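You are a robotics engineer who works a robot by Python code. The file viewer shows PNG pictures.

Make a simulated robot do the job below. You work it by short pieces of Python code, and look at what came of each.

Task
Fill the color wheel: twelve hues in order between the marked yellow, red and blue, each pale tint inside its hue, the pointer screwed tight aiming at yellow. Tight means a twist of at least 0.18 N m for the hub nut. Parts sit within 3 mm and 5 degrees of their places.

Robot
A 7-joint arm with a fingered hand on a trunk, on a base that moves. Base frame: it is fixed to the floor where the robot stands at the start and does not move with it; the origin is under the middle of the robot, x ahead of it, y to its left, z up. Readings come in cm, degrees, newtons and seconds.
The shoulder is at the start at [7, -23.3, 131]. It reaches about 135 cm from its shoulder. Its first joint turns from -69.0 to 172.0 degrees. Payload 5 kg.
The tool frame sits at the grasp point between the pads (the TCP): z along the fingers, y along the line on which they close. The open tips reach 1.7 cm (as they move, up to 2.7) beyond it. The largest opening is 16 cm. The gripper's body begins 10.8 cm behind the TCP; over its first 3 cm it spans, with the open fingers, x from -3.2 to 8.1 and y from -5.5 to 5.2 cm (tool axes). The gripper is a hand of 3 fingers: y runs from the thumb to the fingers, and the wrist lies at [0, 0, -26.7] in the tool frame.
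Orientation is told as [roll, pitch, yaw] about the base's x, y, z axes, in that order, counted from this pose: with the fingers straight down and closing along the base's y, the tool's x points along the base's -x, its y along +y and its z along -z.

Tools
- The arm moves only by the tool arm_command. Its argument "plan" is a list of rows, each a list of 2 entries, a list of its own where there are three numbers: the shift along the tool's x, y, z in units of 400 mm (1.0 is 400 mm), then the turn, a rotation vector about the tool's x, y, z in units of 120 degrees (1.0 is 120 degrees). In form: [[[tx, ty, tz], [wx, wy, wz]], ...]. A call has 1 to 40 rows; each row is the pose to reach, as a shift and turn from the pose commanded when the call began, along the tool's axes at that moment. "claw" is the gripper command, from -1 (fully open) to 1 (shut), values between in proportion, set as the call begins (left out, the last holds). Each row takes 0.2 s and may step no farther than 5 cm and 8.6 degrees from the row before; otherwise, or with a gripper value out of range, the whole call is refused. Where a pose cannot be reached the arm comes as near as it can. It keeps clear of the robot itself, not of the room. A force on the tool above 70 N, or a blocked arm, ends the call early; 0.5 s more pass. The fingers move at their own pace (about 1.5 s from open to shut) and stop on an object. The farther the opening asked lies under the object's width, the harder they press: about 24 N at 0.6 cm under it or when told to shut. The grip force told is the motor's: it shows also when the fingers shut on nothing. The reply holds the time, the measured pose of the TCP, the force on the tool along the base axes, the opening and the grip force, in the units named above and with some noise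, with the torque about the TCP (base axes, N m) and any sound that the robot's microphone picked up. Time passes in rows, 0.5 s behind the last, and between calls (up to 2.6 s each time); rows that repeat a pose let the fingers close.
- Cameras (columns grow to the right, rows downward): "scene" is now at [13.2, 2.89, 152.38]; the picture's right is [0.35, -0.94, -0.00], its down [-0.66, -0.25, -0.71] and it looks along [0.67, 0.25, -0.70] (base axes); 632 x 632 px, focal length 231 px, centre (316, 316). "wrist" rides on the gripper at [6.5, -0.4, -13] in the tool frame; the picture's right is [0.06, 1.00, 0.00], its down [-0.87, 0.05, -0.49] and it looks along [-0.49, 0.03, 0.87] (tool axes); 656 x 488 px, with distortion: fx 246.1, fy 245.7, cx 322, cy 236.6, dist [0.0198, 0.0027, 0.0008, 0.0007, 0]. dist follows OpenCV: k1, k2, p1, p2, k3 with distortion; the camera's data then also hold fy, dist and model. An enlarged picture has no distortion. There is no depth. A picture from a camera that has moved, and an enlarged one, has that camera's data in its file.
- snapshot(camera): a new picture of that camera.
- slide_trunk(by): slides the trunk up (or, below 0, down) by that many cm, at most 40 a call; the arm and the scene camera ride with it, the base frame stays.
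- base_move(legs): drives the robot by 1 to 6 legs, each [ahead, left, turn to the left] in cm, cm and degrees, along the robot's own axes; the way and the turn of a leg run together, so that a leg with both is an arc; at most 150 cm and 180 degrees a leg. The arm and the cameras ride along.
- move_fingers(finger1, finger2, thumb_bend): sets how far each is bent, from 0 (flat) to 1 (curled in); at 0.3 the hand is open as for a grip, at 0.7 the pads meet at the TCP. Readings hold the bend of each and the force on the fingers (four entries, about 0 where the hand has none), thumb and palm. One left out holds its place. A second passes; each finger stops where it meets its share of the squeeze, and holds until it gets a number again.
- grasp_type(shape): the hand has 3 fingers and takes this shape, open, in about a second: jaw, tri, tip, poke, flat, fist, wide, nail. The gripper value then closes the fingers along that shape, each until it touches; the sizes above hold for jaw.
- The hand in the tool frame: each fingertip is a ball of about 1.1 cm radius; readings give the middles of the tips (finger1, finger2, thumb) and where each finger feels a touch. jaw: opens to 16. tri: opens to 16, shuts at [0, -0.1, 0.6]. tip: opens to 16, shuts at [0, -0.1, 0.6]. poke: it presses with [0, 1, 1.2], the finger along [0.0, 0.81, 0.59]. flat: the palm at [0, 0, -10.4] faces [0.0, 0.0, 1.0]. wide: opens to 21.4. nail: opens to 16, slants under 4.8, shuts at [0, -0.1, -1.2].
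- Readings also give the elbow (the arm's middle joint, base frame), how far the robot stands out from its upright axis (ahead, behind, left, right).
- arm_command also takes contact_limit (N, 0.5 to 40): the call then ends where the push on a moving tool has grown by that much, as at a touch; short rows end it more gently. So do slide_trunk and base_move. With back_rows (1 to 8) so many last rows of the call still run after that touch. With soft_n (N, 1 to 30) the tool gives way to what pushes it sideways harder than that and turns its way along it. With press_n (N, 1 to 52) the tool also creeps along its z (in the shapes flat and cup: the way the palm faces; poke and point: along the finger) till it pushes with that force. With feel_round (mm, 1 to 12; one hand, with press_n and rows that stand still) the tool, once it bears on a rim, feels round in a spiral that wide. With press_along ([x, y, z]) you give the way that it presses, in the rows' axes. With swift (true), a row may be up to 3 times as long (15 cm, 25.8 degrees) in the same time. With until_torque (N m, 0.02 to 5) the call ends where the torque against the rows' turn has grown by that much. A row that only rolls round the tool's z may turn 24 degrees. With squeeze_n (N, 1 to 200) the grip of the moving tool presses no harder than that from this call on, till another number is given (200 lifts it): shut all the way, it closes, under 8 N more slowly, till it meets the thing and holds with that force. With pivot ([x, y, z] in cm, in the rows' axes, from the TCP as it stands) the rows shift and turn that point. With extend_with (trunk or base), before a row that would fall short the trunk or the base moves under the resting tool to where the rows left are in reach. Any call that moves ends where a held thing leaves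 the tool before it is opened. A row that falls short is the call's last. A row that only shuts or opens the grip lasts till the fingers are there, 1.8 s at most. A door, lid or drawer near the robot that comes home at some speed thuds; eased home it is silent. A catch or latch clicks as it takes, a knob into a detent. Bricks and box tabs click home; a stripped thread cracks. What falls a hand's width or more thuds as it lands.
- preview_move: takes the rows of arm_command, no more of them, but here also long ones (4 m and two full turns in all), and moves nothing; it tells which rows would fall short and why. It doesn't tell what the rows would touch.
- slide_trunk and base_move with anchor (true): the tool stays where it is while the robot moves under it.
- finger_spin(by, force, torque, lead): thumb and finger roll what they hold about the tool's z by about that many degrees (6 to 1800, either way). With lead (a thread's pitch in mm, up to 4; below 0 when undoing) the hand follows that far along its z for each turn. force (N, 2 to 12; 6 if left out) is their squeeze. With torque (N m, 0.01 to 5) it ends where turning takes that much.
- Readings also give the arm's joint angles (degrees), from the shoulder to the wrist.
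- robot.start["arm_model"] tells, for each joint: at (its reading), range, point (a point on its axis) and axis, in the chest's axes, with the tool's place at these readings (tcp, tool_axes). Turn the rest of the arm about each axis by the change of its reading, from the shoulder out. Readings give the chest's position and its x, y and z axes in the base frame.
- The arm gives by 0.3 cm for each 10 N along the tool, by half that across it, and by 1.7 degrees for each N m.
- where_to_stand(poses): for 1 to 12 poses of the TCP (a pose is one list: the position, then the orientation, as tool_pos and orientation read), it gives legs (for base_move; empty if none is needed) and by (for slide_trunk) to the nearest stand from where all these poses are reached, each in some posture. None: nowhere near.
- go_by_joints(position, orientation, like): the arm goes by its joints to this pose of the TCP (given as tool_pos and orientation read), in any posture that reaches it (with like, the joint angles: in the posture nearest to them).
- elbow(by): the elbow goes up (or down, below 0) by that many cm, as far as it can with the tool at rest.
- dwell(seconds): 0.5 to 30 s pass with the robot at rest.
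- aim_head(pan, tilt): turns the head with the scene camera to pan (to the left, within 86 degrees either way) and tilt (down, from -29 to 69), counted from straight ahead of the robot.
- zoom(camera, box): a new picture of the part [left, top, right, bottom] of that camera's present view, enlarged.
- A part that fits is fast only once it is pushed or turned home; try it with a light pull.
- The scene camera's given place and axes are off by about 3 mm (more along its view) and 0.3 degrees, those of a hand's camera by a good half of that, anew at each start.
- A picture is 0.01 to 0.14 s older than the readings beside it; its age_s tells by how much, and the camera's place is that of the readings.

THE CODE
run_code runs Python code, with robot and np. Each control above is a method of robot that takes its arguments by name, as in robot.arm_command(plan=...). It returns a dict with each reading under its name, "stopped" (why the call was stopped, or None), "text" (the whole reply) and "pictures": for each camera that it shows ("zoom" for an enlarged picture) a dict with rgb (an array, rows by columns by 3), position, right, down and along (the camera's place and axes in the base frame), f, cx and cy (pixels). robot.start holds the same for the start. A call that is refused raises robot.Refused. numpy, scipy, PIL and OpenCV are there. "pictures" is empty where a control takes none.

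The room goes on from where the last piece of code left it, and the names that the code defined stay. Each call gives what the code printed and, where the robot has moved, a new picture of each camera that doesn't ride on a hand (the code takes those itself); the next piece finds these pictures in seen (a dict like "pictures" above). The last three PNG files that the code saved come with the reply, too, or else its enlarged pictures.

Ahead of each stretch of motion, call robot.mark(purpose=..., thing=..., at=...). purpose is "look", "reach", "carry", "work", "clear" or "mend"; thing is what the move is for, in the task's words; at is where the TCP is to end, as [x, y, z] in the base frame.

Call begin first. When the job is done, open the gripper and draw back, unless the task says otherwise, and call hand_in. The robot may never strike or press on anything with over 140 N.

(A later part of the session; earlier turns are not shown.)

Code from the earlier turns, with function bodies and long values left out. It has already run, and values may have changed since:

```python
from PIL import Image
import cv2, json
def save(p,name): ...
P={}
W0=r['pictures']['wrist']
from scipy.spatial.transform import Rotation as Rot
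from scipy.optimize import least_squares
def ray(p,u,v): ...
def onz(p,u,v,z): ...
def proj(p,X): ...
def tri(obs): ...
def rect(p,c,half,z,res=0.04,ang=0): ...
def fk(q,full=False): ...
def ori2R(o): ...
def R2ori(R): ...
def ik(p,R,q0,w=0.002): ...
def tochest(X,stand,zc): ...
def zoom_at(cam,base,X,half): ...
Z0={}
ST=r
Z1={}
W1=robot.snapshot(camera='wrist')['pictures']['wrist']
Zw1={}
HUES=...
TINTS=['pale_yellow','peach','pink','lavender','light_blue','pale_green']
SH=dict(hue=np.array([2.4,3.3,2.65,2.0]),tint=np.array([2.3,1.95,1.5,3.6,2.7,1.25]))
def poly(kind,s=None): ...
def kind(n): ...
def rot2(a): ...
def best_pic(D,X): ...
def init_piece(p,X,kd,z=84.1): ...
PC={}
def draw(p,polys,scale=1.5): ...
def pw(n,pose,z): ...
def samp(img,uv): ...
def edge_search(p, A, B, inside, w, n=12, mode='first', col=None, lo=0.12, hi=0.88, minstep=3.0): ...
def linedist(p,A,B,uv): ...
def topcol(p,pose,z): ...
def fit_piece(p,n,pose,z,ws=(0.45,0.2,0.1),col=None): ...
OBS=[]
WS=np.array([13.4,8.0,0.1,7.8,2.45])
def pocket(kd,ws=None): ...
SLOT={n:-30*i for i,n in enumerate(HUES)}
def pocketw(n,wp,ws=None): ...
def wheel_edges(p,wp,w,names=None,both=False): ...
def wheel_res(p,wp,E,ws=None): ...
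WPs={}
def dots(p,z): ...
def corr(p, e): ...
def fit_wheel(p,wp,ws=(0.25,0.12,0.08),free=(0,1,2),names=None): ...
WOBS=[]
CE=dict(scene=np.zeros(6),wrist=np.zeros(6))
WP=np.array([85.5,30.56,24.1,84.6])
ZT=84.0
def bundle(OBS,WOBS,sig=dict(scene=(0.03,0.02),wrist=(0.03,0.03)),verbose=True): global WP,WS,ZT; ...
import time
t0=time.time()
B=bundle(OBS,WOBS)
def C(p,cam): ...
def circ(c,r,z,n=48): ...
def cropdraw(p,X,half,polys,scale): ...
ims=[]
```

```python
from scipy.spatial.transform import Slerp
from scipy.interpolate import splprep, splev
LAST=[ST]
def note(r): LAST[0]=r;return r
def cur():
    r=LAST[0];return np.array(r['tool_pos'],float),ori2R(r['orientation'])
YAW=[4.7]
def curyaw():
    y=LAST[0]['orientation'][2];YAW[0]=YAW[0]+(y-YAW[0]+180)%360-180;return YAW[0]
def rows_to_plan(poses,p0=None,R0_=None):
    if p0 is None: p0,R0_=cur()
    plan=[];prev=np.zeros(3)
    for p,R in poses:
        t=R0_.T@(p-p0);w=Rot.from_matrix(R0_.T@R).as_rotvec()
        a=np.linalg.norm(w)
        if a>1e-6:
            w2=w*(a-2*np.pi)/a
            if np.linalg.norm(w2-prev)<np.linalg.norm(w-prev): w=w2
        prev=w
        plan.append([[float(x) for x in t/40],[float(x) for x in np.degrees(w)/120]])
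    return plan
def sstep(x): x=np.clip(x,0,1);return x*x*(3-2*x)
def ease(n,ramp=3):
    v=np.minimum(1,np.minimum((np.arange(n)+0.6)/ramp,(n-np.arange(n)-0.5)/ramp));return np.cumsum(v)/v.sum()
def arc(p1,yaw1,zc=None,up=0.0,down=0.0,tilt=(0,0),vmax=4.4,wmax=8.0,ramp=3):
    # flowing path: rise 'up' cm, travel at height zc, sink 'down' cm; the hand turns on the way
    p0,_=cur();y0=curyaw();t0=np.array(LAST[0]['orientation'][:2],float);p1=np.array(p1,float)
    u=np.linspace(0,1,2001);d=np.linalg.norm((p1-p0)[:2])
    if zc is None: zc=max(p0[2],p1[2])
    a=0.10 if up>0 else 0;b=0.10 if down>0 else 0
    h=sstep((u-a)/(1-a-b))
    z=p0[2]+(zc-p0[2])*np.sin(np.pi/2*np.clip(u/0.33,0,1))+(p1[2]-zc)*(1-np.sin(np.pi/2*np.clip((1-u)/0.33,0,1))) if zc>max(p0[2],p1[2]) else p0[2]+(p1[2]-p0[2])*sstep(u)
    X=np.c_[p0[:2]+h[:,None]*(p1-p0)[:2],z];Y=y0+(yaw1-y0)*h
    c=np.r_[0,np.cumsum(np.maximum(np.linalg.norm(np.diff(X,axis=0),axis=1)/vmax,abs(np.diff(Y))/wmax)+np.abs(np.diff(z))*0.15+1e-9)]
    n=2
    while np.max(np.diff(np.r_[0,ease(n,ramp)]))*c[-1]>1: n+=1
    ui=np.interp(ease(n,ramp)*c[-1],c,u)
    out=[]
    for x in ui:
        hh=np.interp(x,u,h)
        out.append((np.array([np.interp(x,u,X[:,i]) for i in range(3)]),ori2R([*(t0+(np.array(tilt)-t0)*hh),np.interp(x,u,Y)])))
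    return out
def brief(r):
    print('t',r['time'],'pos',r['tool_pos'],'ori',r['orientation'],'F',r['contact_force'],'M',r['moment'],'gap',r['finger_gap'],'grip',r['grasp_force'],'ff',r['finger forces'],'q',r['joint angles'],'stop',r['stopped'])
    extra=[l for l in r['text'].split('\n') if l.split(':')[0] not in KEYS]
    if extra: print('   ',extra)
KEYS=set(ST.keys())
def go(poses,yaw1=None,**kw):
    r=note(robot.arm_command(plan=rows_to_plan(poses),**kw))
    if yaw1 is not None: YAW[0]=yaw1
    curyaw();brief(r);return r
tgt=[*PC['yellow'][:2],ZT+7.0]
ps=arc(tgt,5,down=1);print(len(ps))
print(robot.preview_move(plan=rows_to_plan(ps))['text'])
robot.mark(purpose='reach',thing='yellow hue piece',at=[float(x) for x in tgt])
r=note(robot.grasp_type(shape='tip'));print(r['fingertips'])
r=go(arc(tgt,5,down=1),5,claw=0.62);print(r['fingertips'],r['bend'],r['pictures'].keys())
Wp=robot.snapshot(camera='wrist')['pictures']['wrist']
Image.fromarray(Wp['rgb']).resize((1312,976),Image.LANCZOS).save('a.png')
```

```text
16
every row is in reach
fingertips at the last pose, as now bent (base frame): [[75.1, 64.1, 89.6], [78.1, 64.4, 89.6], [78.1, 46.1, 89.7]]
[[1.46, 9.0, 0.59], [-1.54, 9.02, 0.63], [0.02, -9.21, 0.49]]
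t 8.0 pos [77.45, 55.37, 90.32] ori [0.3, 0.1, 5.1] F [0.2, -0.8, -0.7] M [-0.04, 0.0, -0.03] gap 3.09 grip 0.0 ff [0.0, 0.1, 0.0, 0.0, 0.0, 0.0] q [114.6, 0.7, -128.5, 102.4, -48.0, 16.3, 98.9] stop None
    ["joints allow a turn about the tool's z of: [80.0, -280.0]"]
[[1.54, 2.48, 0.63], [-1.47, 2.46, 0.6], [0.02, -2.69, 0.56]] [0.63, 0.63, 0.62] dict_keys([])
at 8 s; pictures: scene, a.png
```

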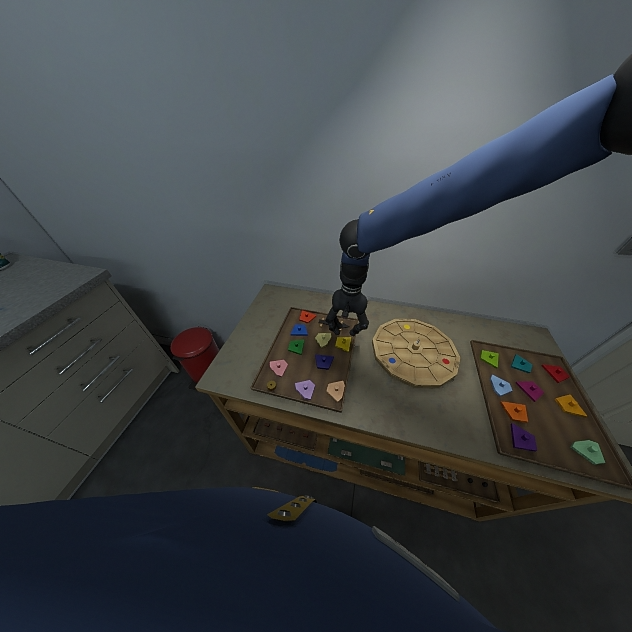

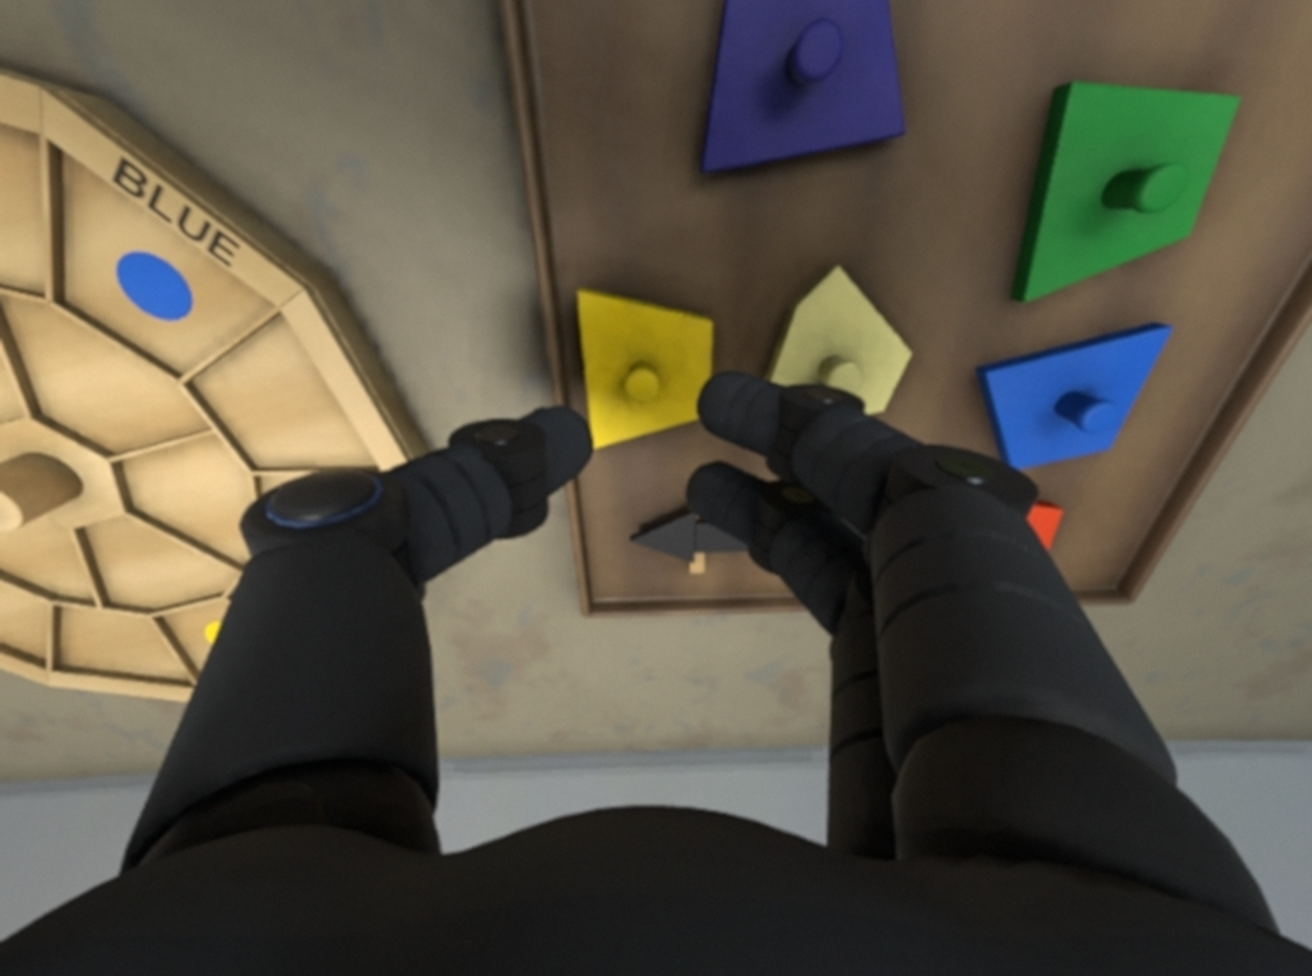

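```python
def wzoom(base,X,rad):
    # enlarged wrist picture round the point X, covering rad cm
    X=np.array(X,float);d=np.dot(X-base['position'],base['along'])
    return zoom_at('wrist',base,X,float(np.clip(246*rad/d*656/488,54.7,240)))
def add_pieces(tag,base,names,show=None):
    out={}
    for n in names:
        z=wzoom(base,np.r_[PC[n][:2],ZT],5.2);pc=C(z,'wrist')
        o=fit_piece(pc,n,PC[n],ZT,ws=(0.4,0.15,0.06))
        if o is None: continue
        print(n,o[0],'d',o[0]-PC[n],round(o[2],2),o[3]);out[n]=(z,o)
        OBS.append(dict(tag=tag,cam='wrist',n=n,p=z,E=o[1]))
    return out
o=add_pieces('w2',Wp,['yellow','blue_violet','green','blue','pale_yellow'])
zw=robot.zoom(camera='wrist',box=[0,40,270,241])['pictures']['zoom']
ow=fit_wheel(C(zw,'wrist'),WP,names=['blue','blue_violet','blue_green','light_blue']);print(ow[0],ow[2:])
WOBS.append(dict(tag='w2',cam='wrist',p=zw,E=ow[1]))
B=bundle(OBS,WOBS)
zf=robot.zoom(camera='wrist',box=[240,150,420,284])['pictures']['zoom']
p,R=cur();ft=np.array(LAST[0]['fingertips'])
def ball(pic,c,r):
    d=c-pic['position'];d/=np.linalg.norm(d);a=np.cross(d,[1,0,0]);a/=np.linalg.norm(a);b=np.cross(d,a)
    return np.array([c+r*(np.cos(t)*a+np.sin(t)*b) for t in np.linspace(0,6.28,40)])
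zc=C(zf,'wrist')
Image.fromarray(draw(zc,[ball(zc,p+R@f,1.1) for f in ft]+[pw('yellow',PC['yellow'],ZT),circ(PC['yellow'],0.6,ZT),circ(PC['yellow'],0.7,ZT+1.5)],2)).save('a.png')
zs=zoom_at('scene',seen['scene'],p+[0,0,4],35);save(zs,'b.png')
```

```text
yellow [ 77.42  55.36 281.16] d [-0.09  0.14  0.25] 0.44 63
blue_violet [66.58 58.92 17.62] d [-0.19  0.16  0.28] 0.73 47
green [ 68.41  70.92 288.12] d [-0.15  0.19  0.04] 0.35 69
blue [ 75.99  73.76 204.42] d [-0.16  0.19  0.11] 0.59 68
pale_yellow [ 75.97  63.19 266.54] d [-0.15  0.17  0.2 ] 0.25 46
[85.5  30.65 24.08 84.08] (np.float64(0.4416869899214705), 41)
cs [-0.085  0.017  0.182 -0.226 -0.132 -0.041] +- [0.148 0.159 0.23  0.03  0.037 0.037]
cw [ 0.055 -0.116 -0.271  0.256  0.098  0.059] +- [0.147 0.145 0.236 0.031 0.031 0.043]
wp [85.261 30.784 24.215 84.253] +- [0.184 0.16  0.052 0.221]
ws [13.515  8.056  0.08   7.917  2.435] +- [0.016 0.014 0.009 0.015 0.017]
zt [83.388] +- [0.221]
hue [3.411 2.852 2.009] +- [0.005 0.006 0.004]
tint [2.087 1.332 3.772 2.962 1.273] +- [0.014 0.009 0.009 0.007 0.007]
ts0 [-0.015  0.019  0.001 -0.001 -0.007 -0.001] +- [0.027 0.026 0.026 0.016 0.016 0.015]
ts1 [ 0.014 -0.019 -0.001  0.     0.006  0.001] +- [0.027 0.026 0.026 0.016 0.016 0.015]
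tw0 [ 0.05   0.031  0.028 -0.024  0.037 -0.09 ] +- [0.026 0.025 0.024 0.025 0.024 0.022]
tw1 [ 0.011 -0.048 -0.068  0.013 -0.043  0.047] +- [0.025 0.025 0.023 0.025 0.025 0.022]
tw2 [-0.059  0.014  0.037  0.018  0.009  0.045] +- [0.024 0.023 0.025 0.027 0.024 0.021]
median res 0.11868723842526306
at 8 s; pictures: a.png, b.png
```

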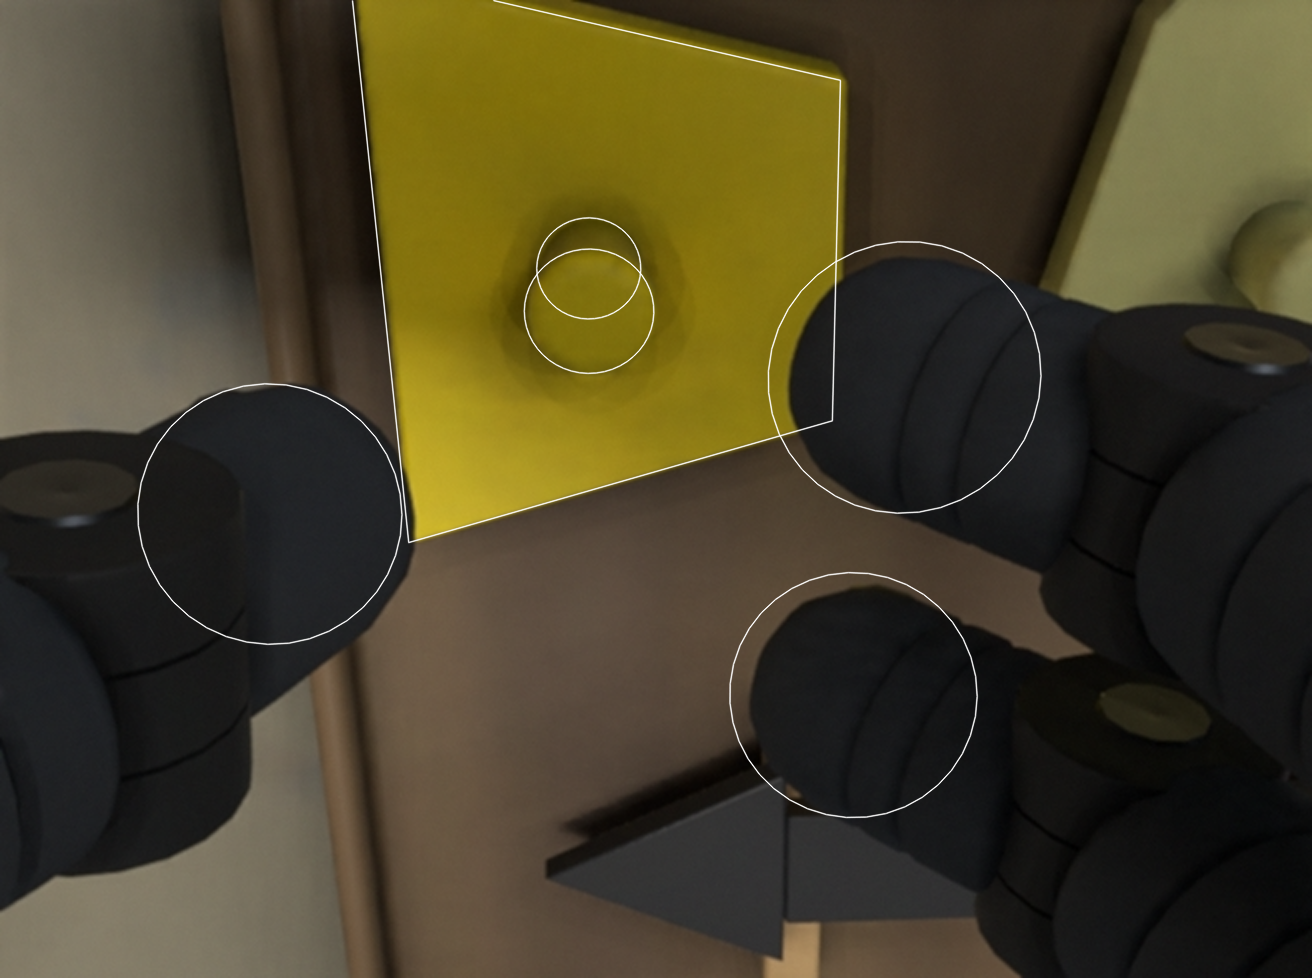

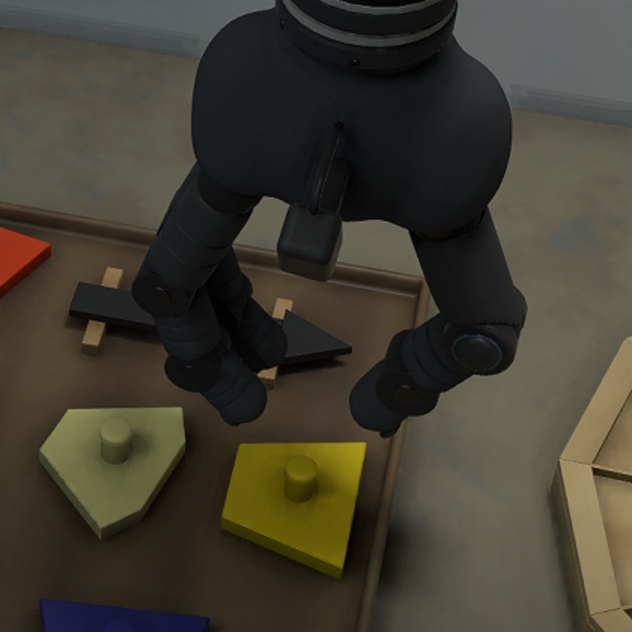

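```python
def camM(p):
    M=np.stack([p['right'],p['down'],p['along']],1);U,_,Vt=np.linalg.svd(M);return U@Vt
for pic,r in [(W0,robot.start),(W1,ST),(Wp,LAST[0])]:
    p=np.array(r['tool_pos']);R=ori2R(r['orientation'])
    print(np.array2string(R.T@(pic['position']-p),precision=3),np.array2string(Rot.from_matrix(R.T@camM(pic)).as_euler('xyz',degrees=True),precision=3))
for i in range(3):
    q=robot.snapshot(camera='wrist');print(q.keys(),np.array2string(q['pictures']['wrist']['position'],precision=4),np.array2string(q['pictures']['wrist']['along'],precision=5))
print(PC['yellow'],ZT,WP)
```

```text
[  6.495  -0.433 -12.997] [-29.533   0.171  86.548]
[  6.255  -0.191 -12.93 ] [-29.285   0.006  86.477]
[  6.501  -0.408 -13.001] [-29.507  -0.008  86.375]
dict_keys(['stopped', 'text', 'taken', 'pictures']) [ 71.04  54.32 103.33] [ 0.4849  0.079  -0.8709]
dict_keys(['stopped', 'text', 'taken', 'pictures']) [ 71.04  54.32 103.33] [ 0.4849  0.079  -0.8709]
dict_keys(['stopped', 'text', 'taken', 'pictures']) [ 71.04  54.32 103.33] [ 0.4849  0.079  -0.8709]
[ 77.16  55.35 281.1 ] 83.38845861231039 [85.26 30.78 24.22 84.25]
at 8 s; pictures: none, as the robot has not moved
```

```python
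def line(p1,yaw1=None,n=None,tilt=(0,0),hold=0,step=1.6):
    p0,_=cur();y0=curyaw();t0=np.array(LAST[0]['orientation'][:2],float);p1=np.array(p1,float)
    if yaw1 is None: yaw1=y0
    if n is None: n=max(2,int(np.ceil(np.linalg.norm(p1-p0)/step)))
    out=[]
    for i in range(1,n+1):
        s=np.sin(np.pi/2*i/n);h=min(1,s*1.45)
        p=np.r_[p0[:2]+h*(p1-p0)[:2],p0[2]+s*(p1[2]-p0[2])]
        out.append((p,ori2R([*(t0+(np.array(tilt)-t0)*h),y0+(yaw1-y0)*h])))
    return out+[out[-1]]*hold
KOFF=np.array([0,0.45,0])
g=np.r_[PC['yellow'][:2]+[0.01,-0.1],ZT+1.9]-ori2R([0,0,5])@KOFF
robot.mark(purpose='reach',thing='yellow hue piece',at=[float(x) for x in g])
r=go(line(g,5,n=4),5,contact_limit=5);print(g)
if r['stopped'] is None:
    r=note(robot.arm_command(plan=[[[0,0,0],[0,0,0]]],claw=1,squeeze_n=6));brief(r);print(r['text'])
zf=robot.zoom(camera='wrist',box=[232,140,412,274])['pictures']['zoom']
zc=C(zf,'wrist');p,R=cur();ft=np.array(LAST[0]['fingertips'])
Image.fromarray(draw(zc,[ball(zc,p+R@f,1.05) for f in ft]+[pw('yellow',PC['yellow'],ZT)],2)).save('a.png')
S=robot.snapshot(camera='scene')['pictures']['scene']
save(zoom_at('scene',S,p,20),'b.png')
```

```text
t 10.5 pos [77.17, 54.77, 85.23] ori [0.0, -0.2, 5.2] F [-0.1, -0.7, 0.5] M [0.02, -0.01, -0.01] gap 3.09 grip 0.0 ff [0.0, 0.0, 0.0, 0.1, 0.0, 0.0] q [109.1, 1.4, -127.7, 101.2, -50.6, 11.8, 97.1] stop None
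    ["joints allow a turn about the tool's z of: [80.0, -280.0]"]
[77.21 54.8  85.29]
t 12.0 pos [77.17, 54.79, 85.26] ori [-0.1, -0.1, 5.1] F [0.2, -0.1, 0.1] M [-0.02, 0.01, 0.02] gap 0.27 grip 5.1 ff [0.6, 0.5, 0.0, 0.0, 1.0, 0.0] q [109.1, 1.4, -127.7, 101.2, -50.6, 11.7, 97.1] stop None
    ['mean force: [0.1, -0.09, 0.52]', 'touch: [[0.52, 0.5, 0.67], [-0.68, 0.52, 0.61], [0.12, -0.83, 0.93]]', "joints allow a turn about the tool's z of: [80.0, -280.0]"]
time: 12.0
tool_pos: [77.17, 54.79, 85.26]
orientation: [-0.1, -0.1, 5.1]
contact_force: [0.2, -0.1, 0.1]
mean force: [0.1, -0.09, 0.52]
moment: [-0.02, 0.01, 0.02]
finger_gap: 0.27
grasp_force: 5.1
shape: tip
bend: [0.7, 0.7, 0.68]
finger forces: [0.6, 0.5, 0.0, 0.0, 1.0, 0.0]
fingertips: [[1.61, 0.92, 0.6], [-1.5, 1.1, 0.58], [0.01, -1.5, 0.52]]
touch: [[0.52, 0.5, 0.67], [-0.68, 0.52, 0.61], [0.12, -0.83, 0.93]]
joint angles: [109.1, 1.4, -127.7, 101.2, -50.6, 11.7, 97.1]
elbow: [72.19, 20.22, 147.38]
joints allow a turn about the tool's z of: [80.0, -280.0]
trunk travel left (down, up): [-70.0, 24.0]
robot x, y, heading: [9.79, 37.16, 4.4]
stands out: [73.3, 28.0, 28.0, 32.1]
chest position: [10.6, 37.33, 130.96]
chest axes: [[0.9967, 0.0808, -0.0049], [-0.0808, 0.9967, 0.0013], [0.005, -0.0009, 1.0]]
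head pan, tilt: [20.6, 44.5]
at 12 s; pictures: scene, a.png, b.png
```

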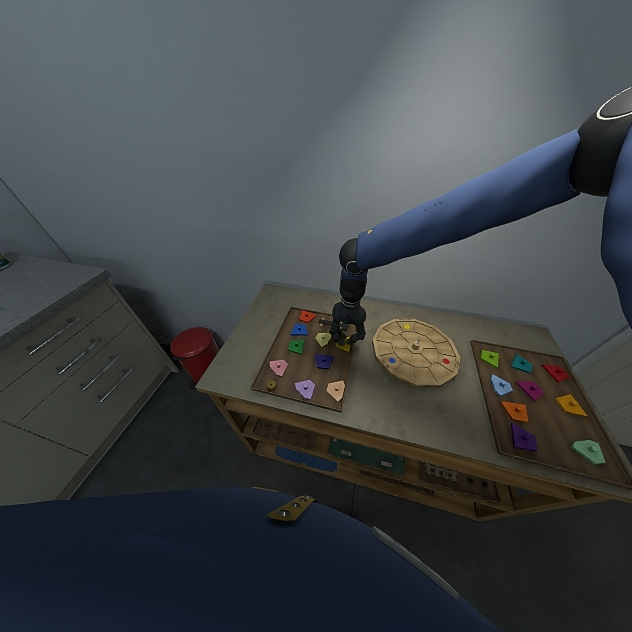

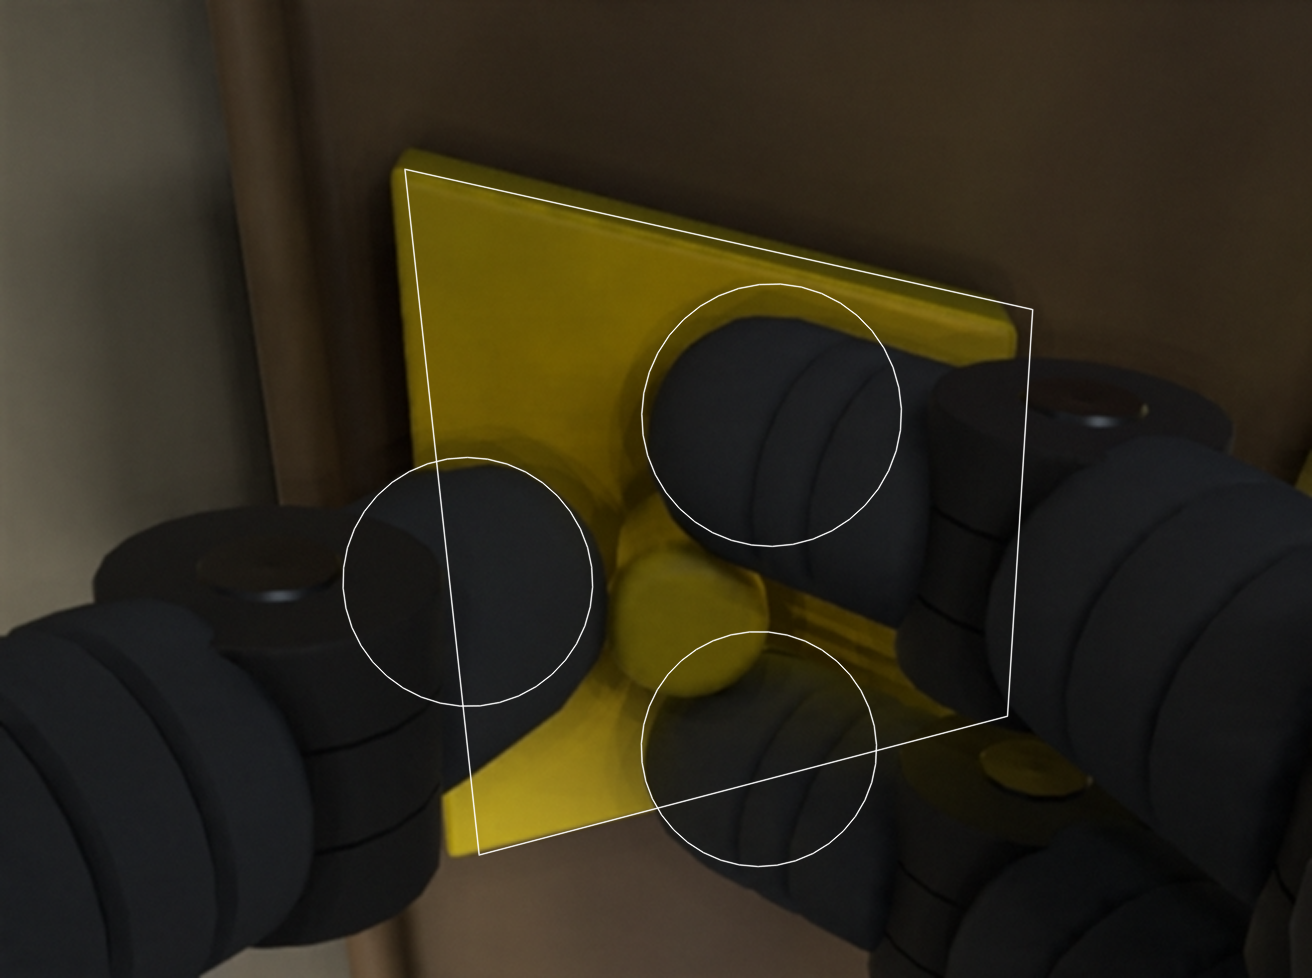

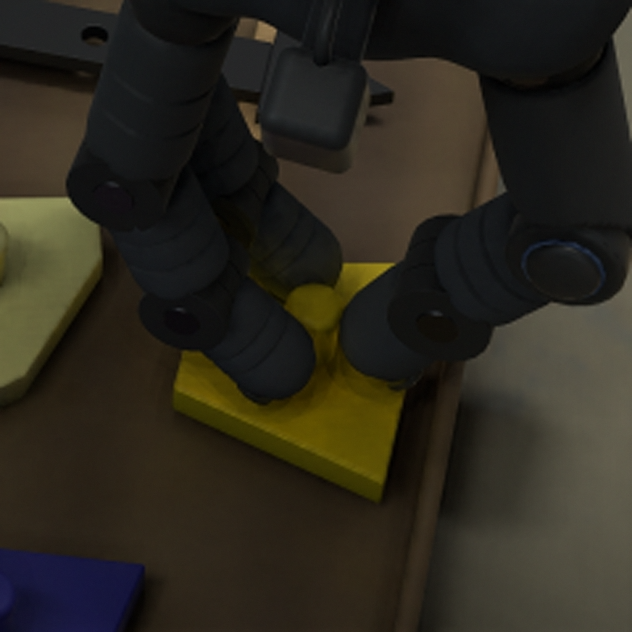

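```python
MC=Rot.from_euler('xyz',[-29.52,0,86.48],degrees=True).as_matrix();TC=np.array([6.5,-0.41,-13.0])
def toolpose(pic):
    R=camM(pic)@MC.T;return np.array(pic['position'])-R@TC,R
def wrap(a): return (a+180)%360-180
def slotpose(n,wp=None):
    wp=WP if wp is None else wp
    rad=(WS[0]+WS[1])/2-(SH['hue'][0]-SH['hue'][2])/2 if kind(n)=='hue' else (WS[3]+WS[4])/2-(SH['tint'][0]-SH['tint'][4])/2
    a=wp[2]+SLOT[n];return np.r_[wp[:2]+rot2(a)@[rad,0],a]
def inhand_on_tray(n):
    z=robot.zoom(camera='wrist',box=[222,130,422,279])['pictures']['zoom']
    o=fit_piece(C(z,'wrist'),n,PC[n],ZT,ws=(0.45,0.2,0.06))
    p,R=toolpose(z)
    loc=R.T@(np.r_[o[0][:2],ZT]-p);yaw=R2ori(R)[2]
    print('in hand',n,loc,'rel ang',wrap(o[0][2]-yaw),'moved',o[0]-PC[n],o[2:])
    return dict(loc=loc,rel=wrap(o[0][2]-yaw),pic=z,fit=o)
def segdist(a,b,c):
    t=np.clip((c-a)@(b-a)/((b-a)@(b-a)),0,1);return np.linalg.norm(a+t*(b-a)-c)
def carry(n,H,yaw1=None):
    sp=slotpose(n);y0=curyaw()
    y1=y0+wrap(sp[2]-H['rel']-y0)
    if yaw1 is not None: y1=yaw1+wrap(y1-yaw1)
    tg=np.r_[sp[:2],WP[3]+0.8+0.9]-ori2R([0,0,y1])@H['loc']
    zc=93.2 if segdist(cur()[0][:2],tg[:2],WP[:2])<8.5 else 91.0
    ps=arc(tg,y1,zc=zc,up=1,down=1);print('carry',tg,y1,len(ps))
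    robot.mark(purpose='carry',thing=NAME(n),at=[float(x) for x in tg])
    return go(ps,y1)
def NAME(n): return n.replace('_','-')+' hue piece' if n in HUES else dict(pale_yellow='pale yellow tint',peach='pale orange tint',pink='pale red tint',lavender='pale violet tint',light_blue='pale blue tint',pale_green='pale green tint')[n]
H=inhand_on_tray('yellow');print(slotpose('yellow'))
r=carry('yellow',H);print(r['fingertips'],r.get('touch'))
Wp=robot.snapshot(camera='wrist')['pictures']['wrist']
Image.fromarray(Wp['rgb']).resize((1312,976),Image.LANCZOS).save('a.png')
```

```text
Traceback (most recent call last):
  File "code20", line 29, in <module>
    H=inhand_on_tray('yellow');print(slotpose('yellow'))
  File "code20", line 14, in inhand_on_tray
    loc=R.T@(np.r_[o[0][:2],ZT]-p);yaw=R2ori(R)[2]
                   ~^^^
TypeError: 'NoneType' object is not subscriptable
at 12 s; pictures: 054_zoom.png
```

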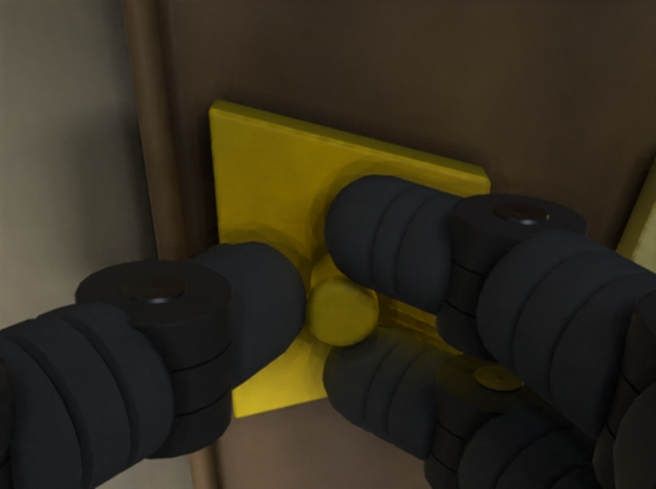

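```python
zh=robot.zoom(camera='wrist',box=[222,130,422,279])['pictures']['zoom']
from matplotlib.path import Path as MPath
```

```text
Traceback (most recent call last):
  File "code21", line 3, in <module>
    from matplotlib.path import Path as MPath
ModuleNotFoundError: No module named 'matplotlib'
at 12 s; pictures: 055_zoom.png
```

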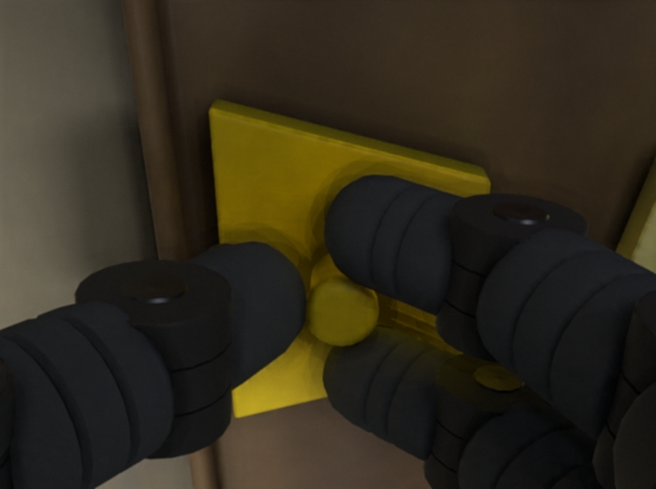

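```python
zh=robot.zoom(camera='wrist',box=[222,130,422,279])['pictures']['zoom']
mp=np.array([(-900,420),(-100,290),(0,305),(70,285),(95,258),(190,250),(222,234),(278,236),(312,250),(318,212),(340,172),(400,166),(465,188),(545,186),(596,220),(656,235),(900,270),(1500,420),(1500,1200),(440,1200),(420,455),(348,426),(316,384),(305,345),(242,395),(238,428),(195,462),(100,700),(100,1200),(-900,1200)],float)
MASK=((mp-[zh['cx'],zh['cy']])/zh['f']).astype(np.float32)
def masked(p,uv,M=None):
    M=MASK if M is None else M
    q=(np.atleast_2d(uv)-[p['cx'],p['cy']])/p['f']
    return np.array([cv2.pointPolygonTest(M,(float(a),float(b)),False)>=0 for a,b in q],bool)
def P6(n,x):
    # x: position (3), yaw, tilts about base x and y
    R=Rot.from_euler('xy',x[4:6],degrees=True).as_matrix()@Rot.from_euler('z',x[3],degrees=True).as_matrix()
    V=poly(kind(n));return np.c_[V,np.zeros(len(V))]@R.T+x[:3]
def fit_held(p,n,x0,ws=(0.4,0.15,0.05),free=(0,1,3),mask=True,prior=None):
    x=np.array(x0,float);free=list(free)
    pxcm=p['f']/np.dot(x[:3]-p['position'],p['along'])
    for w in ws:
        V=P6(n,x);K=len(V);cen=x[:3]
        pts=np.concatenate([cen+(V[k]+(V[(k+1)%K]-V[k])*np.linspace(0,1,6)[:,None]-cen)*0.8 for k in range(K)])
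        uv=proj(p,pts)
        if mask: uv=uv[~masked(p,uv)]
        c=np.median(samp(p['rgb'],uv),0)
        E=[]
        for k in range(K):
            e=edge_search(p,V[k],V[(k+1)%K],cen,max(2,w*pxcm),n=int(4+5*np.linalg.norm(V[k]-V[(k+1)%K])),col=c,lo=0.05,hi=0.95,minstep=1.5)
            if len(e) and mask: e=e[~masked(p,e)]
            if len(e): E.append((k,e))
        def f(y):
            a=x.copy();a[free]=y;V=P6(n,a)
            return np.concatenate([linedist(p,V[k],V[(k+1)%K],e) for k,e in E])
        s=least_squares(f,x[free],loss='soft_l1',f_scale=0.5);x[free]=s.x
    return x,E,round(float(np.median(abs(s.fun))),2),[(k,len(e)) for k,e in E]
def showfit(p,polys,Es,scale=1.5,gamma=0.7):
    q=dict(p);q['rgb']=(255*(p['rgb']/255.)**gamma).astype(np.uint8)
    im=draw(q,polys,scale)
    for k,e in Es:
        for u,v in e: cv2.circle(im,(int(u*scale),int(v*scale)),1,(255,0,255),-1)
    return im
def inhand_on_tray(n):
    z=robot.zoom(camera='wrist',box=[222,130,422,279])['pictures']['zoom']
    o=fit_held(C(z,'wrist'),n,[*PC[n][:2],ZT,PC[n][2],0,0])
    p,R=toolpose(z)
    loc=R.T@(o[0][:3]-p);yaw=R2ori(R)[2]
    print('in hand',n,loc,'rel ang',round(wrap(o[0][3]-yaw),2),'moved',o[0][[0,1,3]]-PC[n],o[2:])
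    Rp=R.T@Rot.from_euler('z',o[0][3],degrees=True).as_matrix()
    return dict(loc=loc,rel=wrap(o[0][3]-yaw),Rp=Rp,pic=z,fit=o)
H=inhand_on_tray('yellow');print(slotpose('yellow'))
o6=fit_held(C(H['pic'],'wrist'),'yellow',H['fit'][0],ws=(0.05,),free=range(6));print(o6[0],o6[2:])
Image.fromarray(showfit(C(H['pic'],'wrist'),[P6('yellow',H['fit'][0])],H['fit'][1],2)).save('a.png')
```

```text
in hand yellow [-0.09  0.3   1.92] rel ang -86.53 moved [ 0.18 -0.22 -2.44] (0.33, [(0, 13), (1, 12), (3, 31)])
[95.3  35.3  24.22]
[ 77.46  55.09  83.09 279.29   2.44  -2.74] (0.34, [(0, 13), (1, 12), (3, 31)])
at 12 s; pictures: a.png
```

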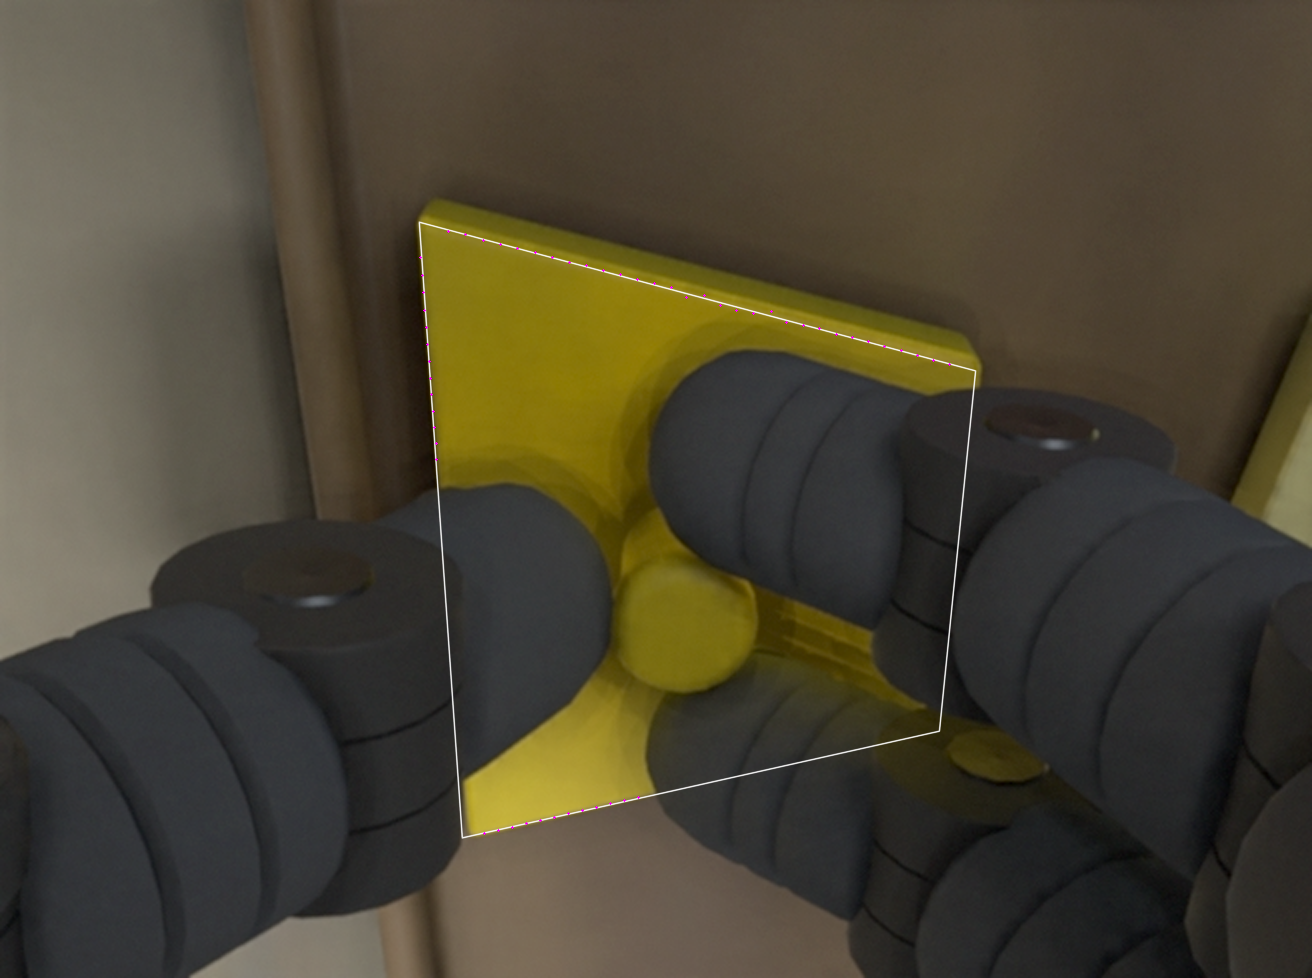

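```python
r=carry('yellow',H);print(r['fingertips'],r.get('touch'))
Wp=robot.snapshot(camera='wrist')['pictures']['wrist']
Image.fromarray(Wp['rgb']).resize((1312,976),Image.LANCZOS).save('a.png')
def remeasure(n,H,free=(0,1,3),ws=(0.4,0.15,0.05)):
    z=robot.zoom(camera='wrist',box=[222,130,422,279])['pictures']['zoom']
    p,R=toolpose(z);Rw=R@H['Rp'];e=Rot.from_matrix(Rw).as_euler('zxy',degrees=True)
    o=fit_held(C(z,'wrist'),n,np.r_[p+R@H['loc'],e],free=free,ws=ws)
    loc=R.T@(o[0][:3]-p);yaw=R2ori(R)[2]
    Rp=R.T@Rot.from_euler('zxy',o[0][3:6],degrees=True).as_matrix()
    print('held',n,o[0],'loc',loc,'rel',round(wrap(o[0][3]-yaw),2),o[2:])
    return dict(loc=loc,rel=wrap(o[0][3]-yaw),Rp=Rp,pic=z,fit=o)
H2=remeasure('yellow',H)
Image.fromarray(showfit(C(H2['pic'],'wrist'),[P6('yellow',H2['fit'][0])]+[pocketw(n,WP) for n in SLOT],H2['fit'][1],2)).save('b.png')
S=robot.snapshot(camera='scene')['pictures']['scene']
save(zoom_at('scene',S,cur()[0]-[0,0,2],20),'c.png')
```

```text
carry [95.61 35.33 87.88] 110.7447906867192 19
t 16.3 pos [95.46, 35.19, 87.96] ori [-0.1, 0.3, 110.5] F [0.0, -0.6, -0.4] M [0.03, 0.01, 0.0] gap 0.27 grip 5.9 ff [3.0, 2.7, 0.1, 0.0, 3.5, 0.1] q [105.8, 18.6, -125.9, 87.8, -60.0, 15.5, -37.2] stop None
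    ['touch: [[0.75, 0.71, 0.49], [-0.7, 0.71, 0.54], [0.03, -0.21, 0.5]]', "joints allow a turn about the tool's z of: [220.0, -140.0]"]
[[1.56, 0.97, 0.6], [-1.52, 0.87, 0.52], [0.03, -1.09, 0.39]] [[0.75, 0.71, 0.49], [-0.7, 0.71, 0.54], [0.03, -0.21, 0.5]]
held yellow [95.15 34.84 86.18 28.2  -0.38 -0.04] loc [0.2  0.57 1.92] rel -82.4 (0.11, [(0, 15), (1, 1), (2, 1), (3, 31)])
at 16 s; pictures: scene, a.png, b.png, c.png
```

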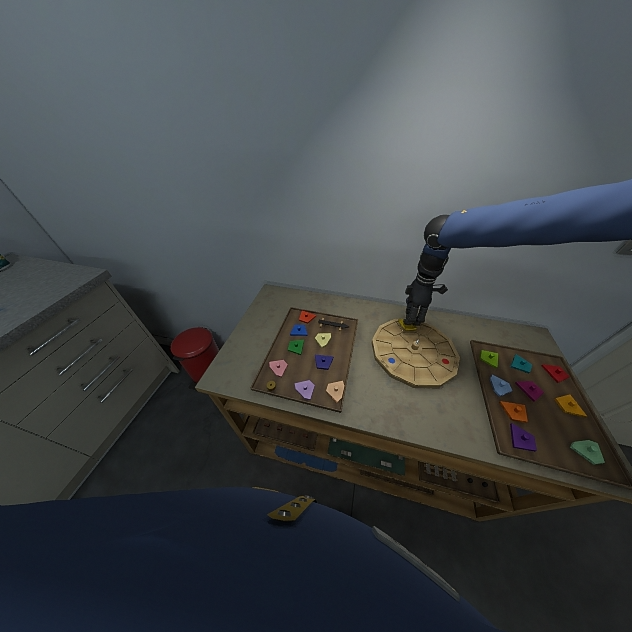

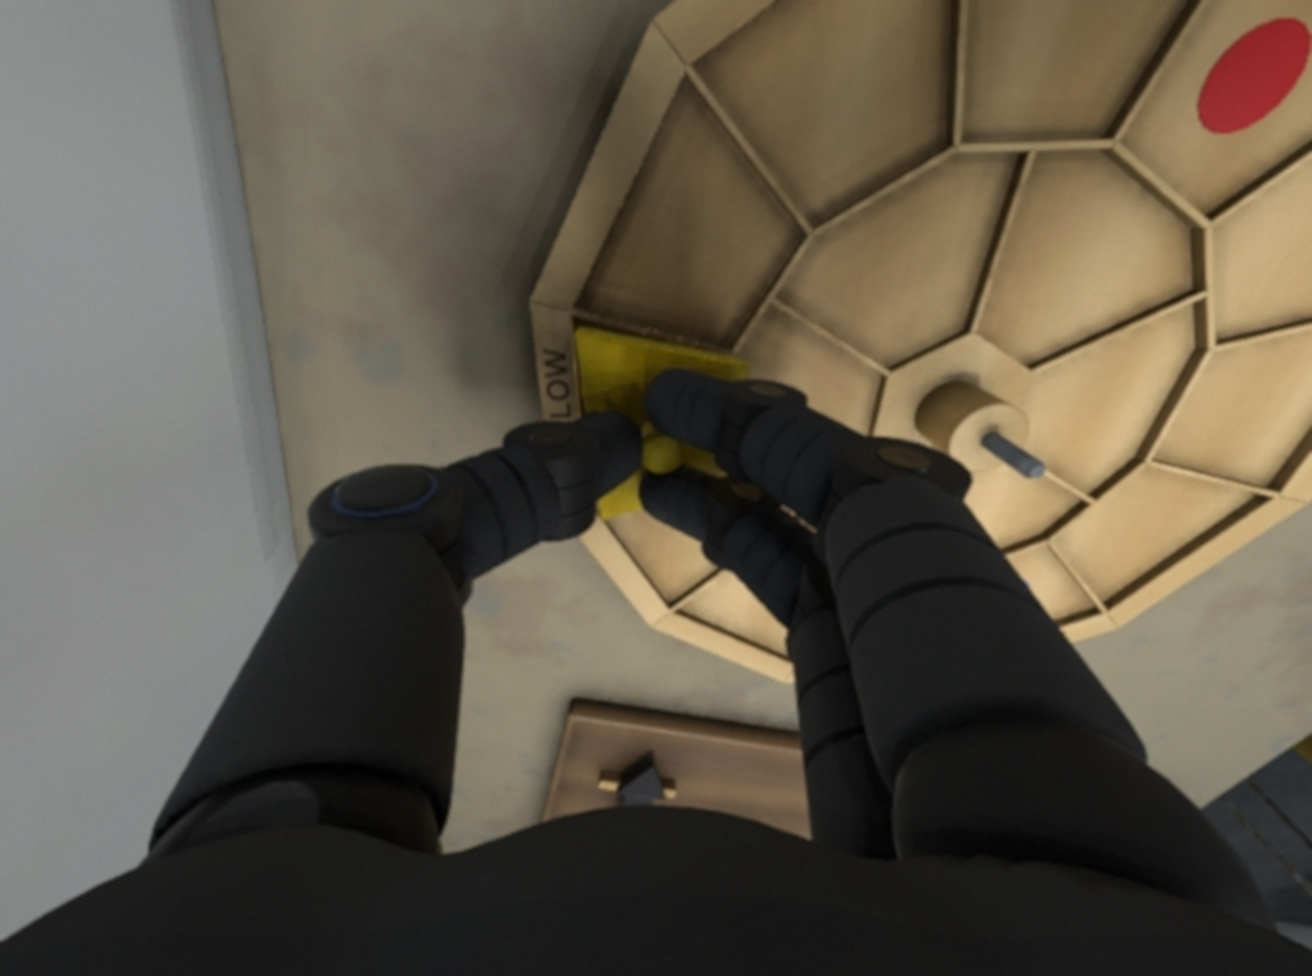

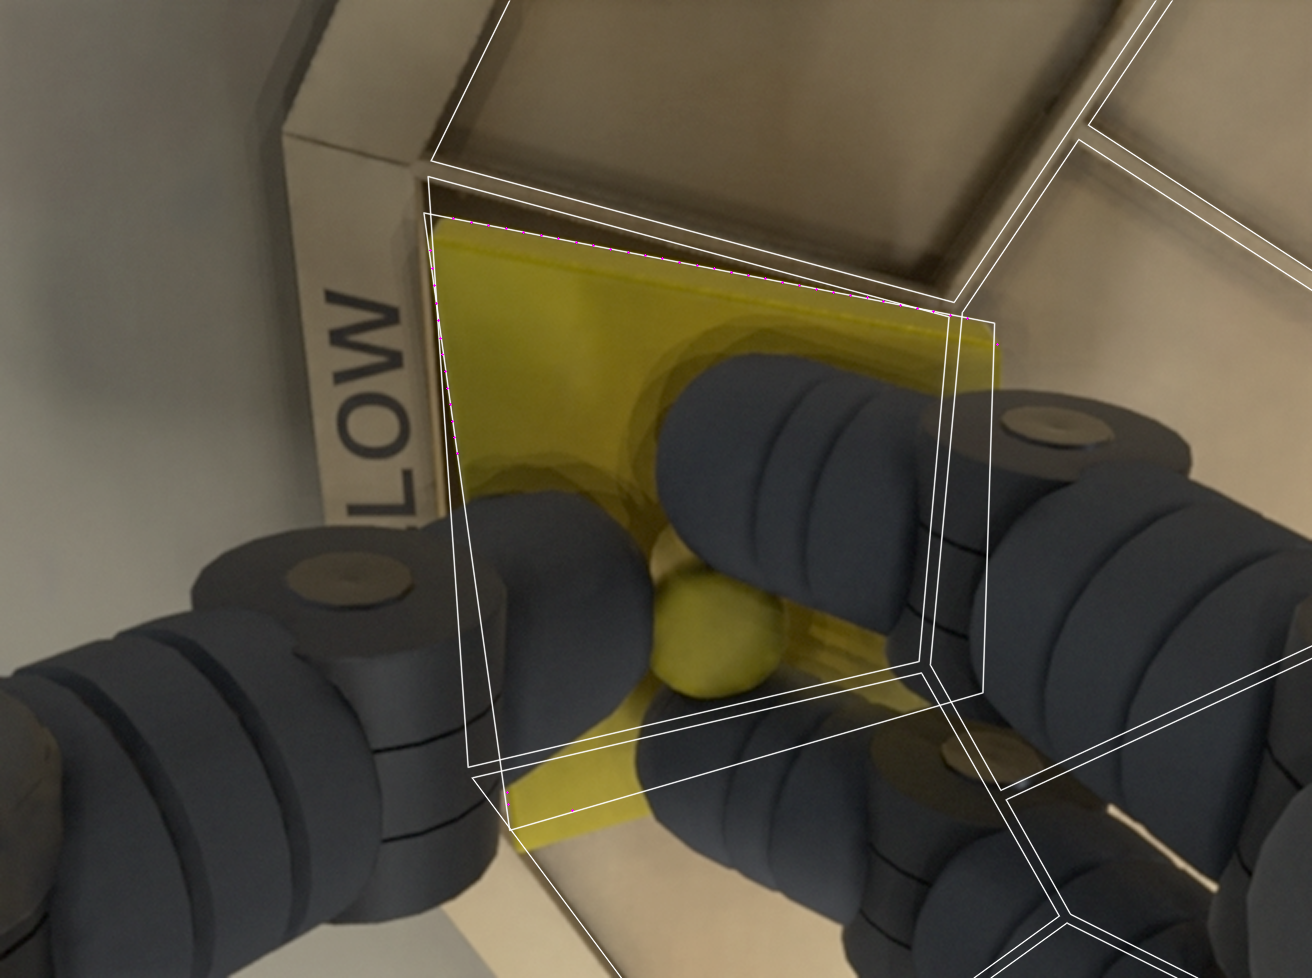

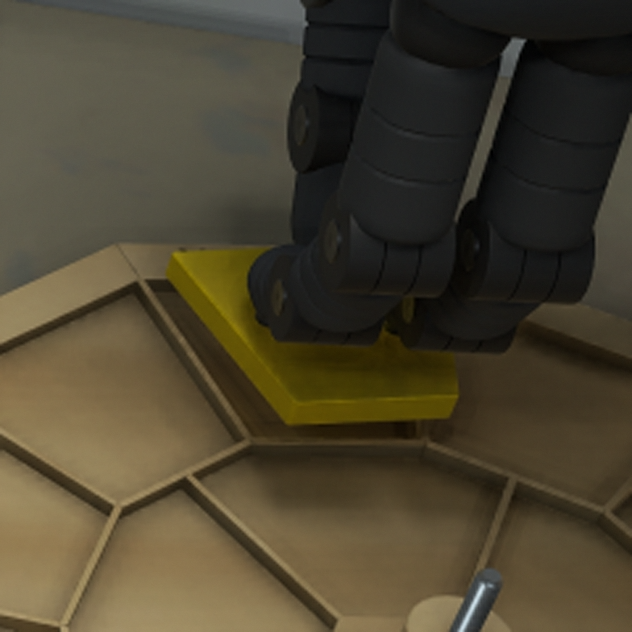

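```python
def wheel_view(tag,boxes,skip=(),wp=None,add=True):
    res=[]
    for b in boxes:
        z=robot.zoom(camera='wrist',box=b)['pictures']['zoom'];pc=C(z,'wrist');w=np.array(WP if wp is None else wp,float)
        names=[n for n in SLOT if n not in skip]
        for sw in (0.15,0.07,0.04):
            E=[(k,e[~masked(pc,e)]) for k,e in wheel_edges(pc,w,sw,names,both=True)];E=[(k,e) for k,e in E if len(e)]
            def f(x): return wheel_res(pc,np.r_[x,w[3]],E)
            s=least_squares(f,w[:3],loss='soft_l1',f_scale=0.4);w[:3]=s.x
        print('wheel',w,round(np.median(abs(s.fun)),2),len(s.fun))
        if add: WOBS.append(dict(tag=tag,cam='wrist',p=z,E=E))
        res.append((z,w,E))
    return res
res=wheel_view('w3',[[290,0,560,201],[420,90,656,266]],skip=['yellow'])
B=bundle(OBS,WOBS)
z,w,E=res[0];pc=corr(z,CE['wrist']+B['tw3'])
Image.fromarray(showfit(pc,[pocketw(n,WP) for n in SLOT],E,2)).save('a.png')
```

```text
wheel [85.32 30.73 24.46 84.25] 0.43 66
wheel [85.31 30.73 24.14 84.25] 0.6 73
cs [-0.077 -0.03   0.261 -0.227 -0.141 -0.067] +- [0.063 0.146 0.156 0.029 0.034 0.034]
cw [ 0.091 -0.077 -0.202  0.252  0.07   0.044] +- [0.032 0.1   0.176 0.03  0.028 0.039]
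wp [85.334 30.827 24.273 84.259] +- [0.031 0.031 0.046 0.2  ]
ws [13.504  8.066  0.088  7.911  2.464] +- [0.013 0.011 0.003 0.011 0.007]
zt [83.373] +- [0.2]
hue [3.41  2.851 2.009] +- [0.005 0.005 0.004]
tint [2.086 1.332 3.771 2.961 1.273] +- [0.014 0.009 0.009 0.007 0.007]
ts0 [-0.015  0.012 -0.     0.001 -0.007 -0.001] +- [0.027 0.026 0.026 0.016 0.016 0.015]
ts1 [ 0.015 -0.012  0.001 -0.002  0.006  0.   ] +- [0.027 0.026 0.026 0.016 0.016 0.015]
tw0 [ 0.057  0.04   0.019 -0.034  0.051 -0.103] +- [0.025 0.025 0.023 0.024 0.023 0.021]
tw1 [ 0.008 -0.047 -0.071  0.014 -0.034  0.038] +- [0.025 0.025 0.023 0.025 0.025 0.021]
tw2 [-0.063  0.024  0.012  0.018  0.02   0.042] +- [0.023 0.022 0.021 0.027 0.024 0.021]
tw3 [ 0.001 -0.02   0.038  0.009 -0.035  0.025] +- [0.03  0.029 0.025 0.029 0.028 0.026]
median res 0.11995167802875305
at 16 s; pictures: a.png
```

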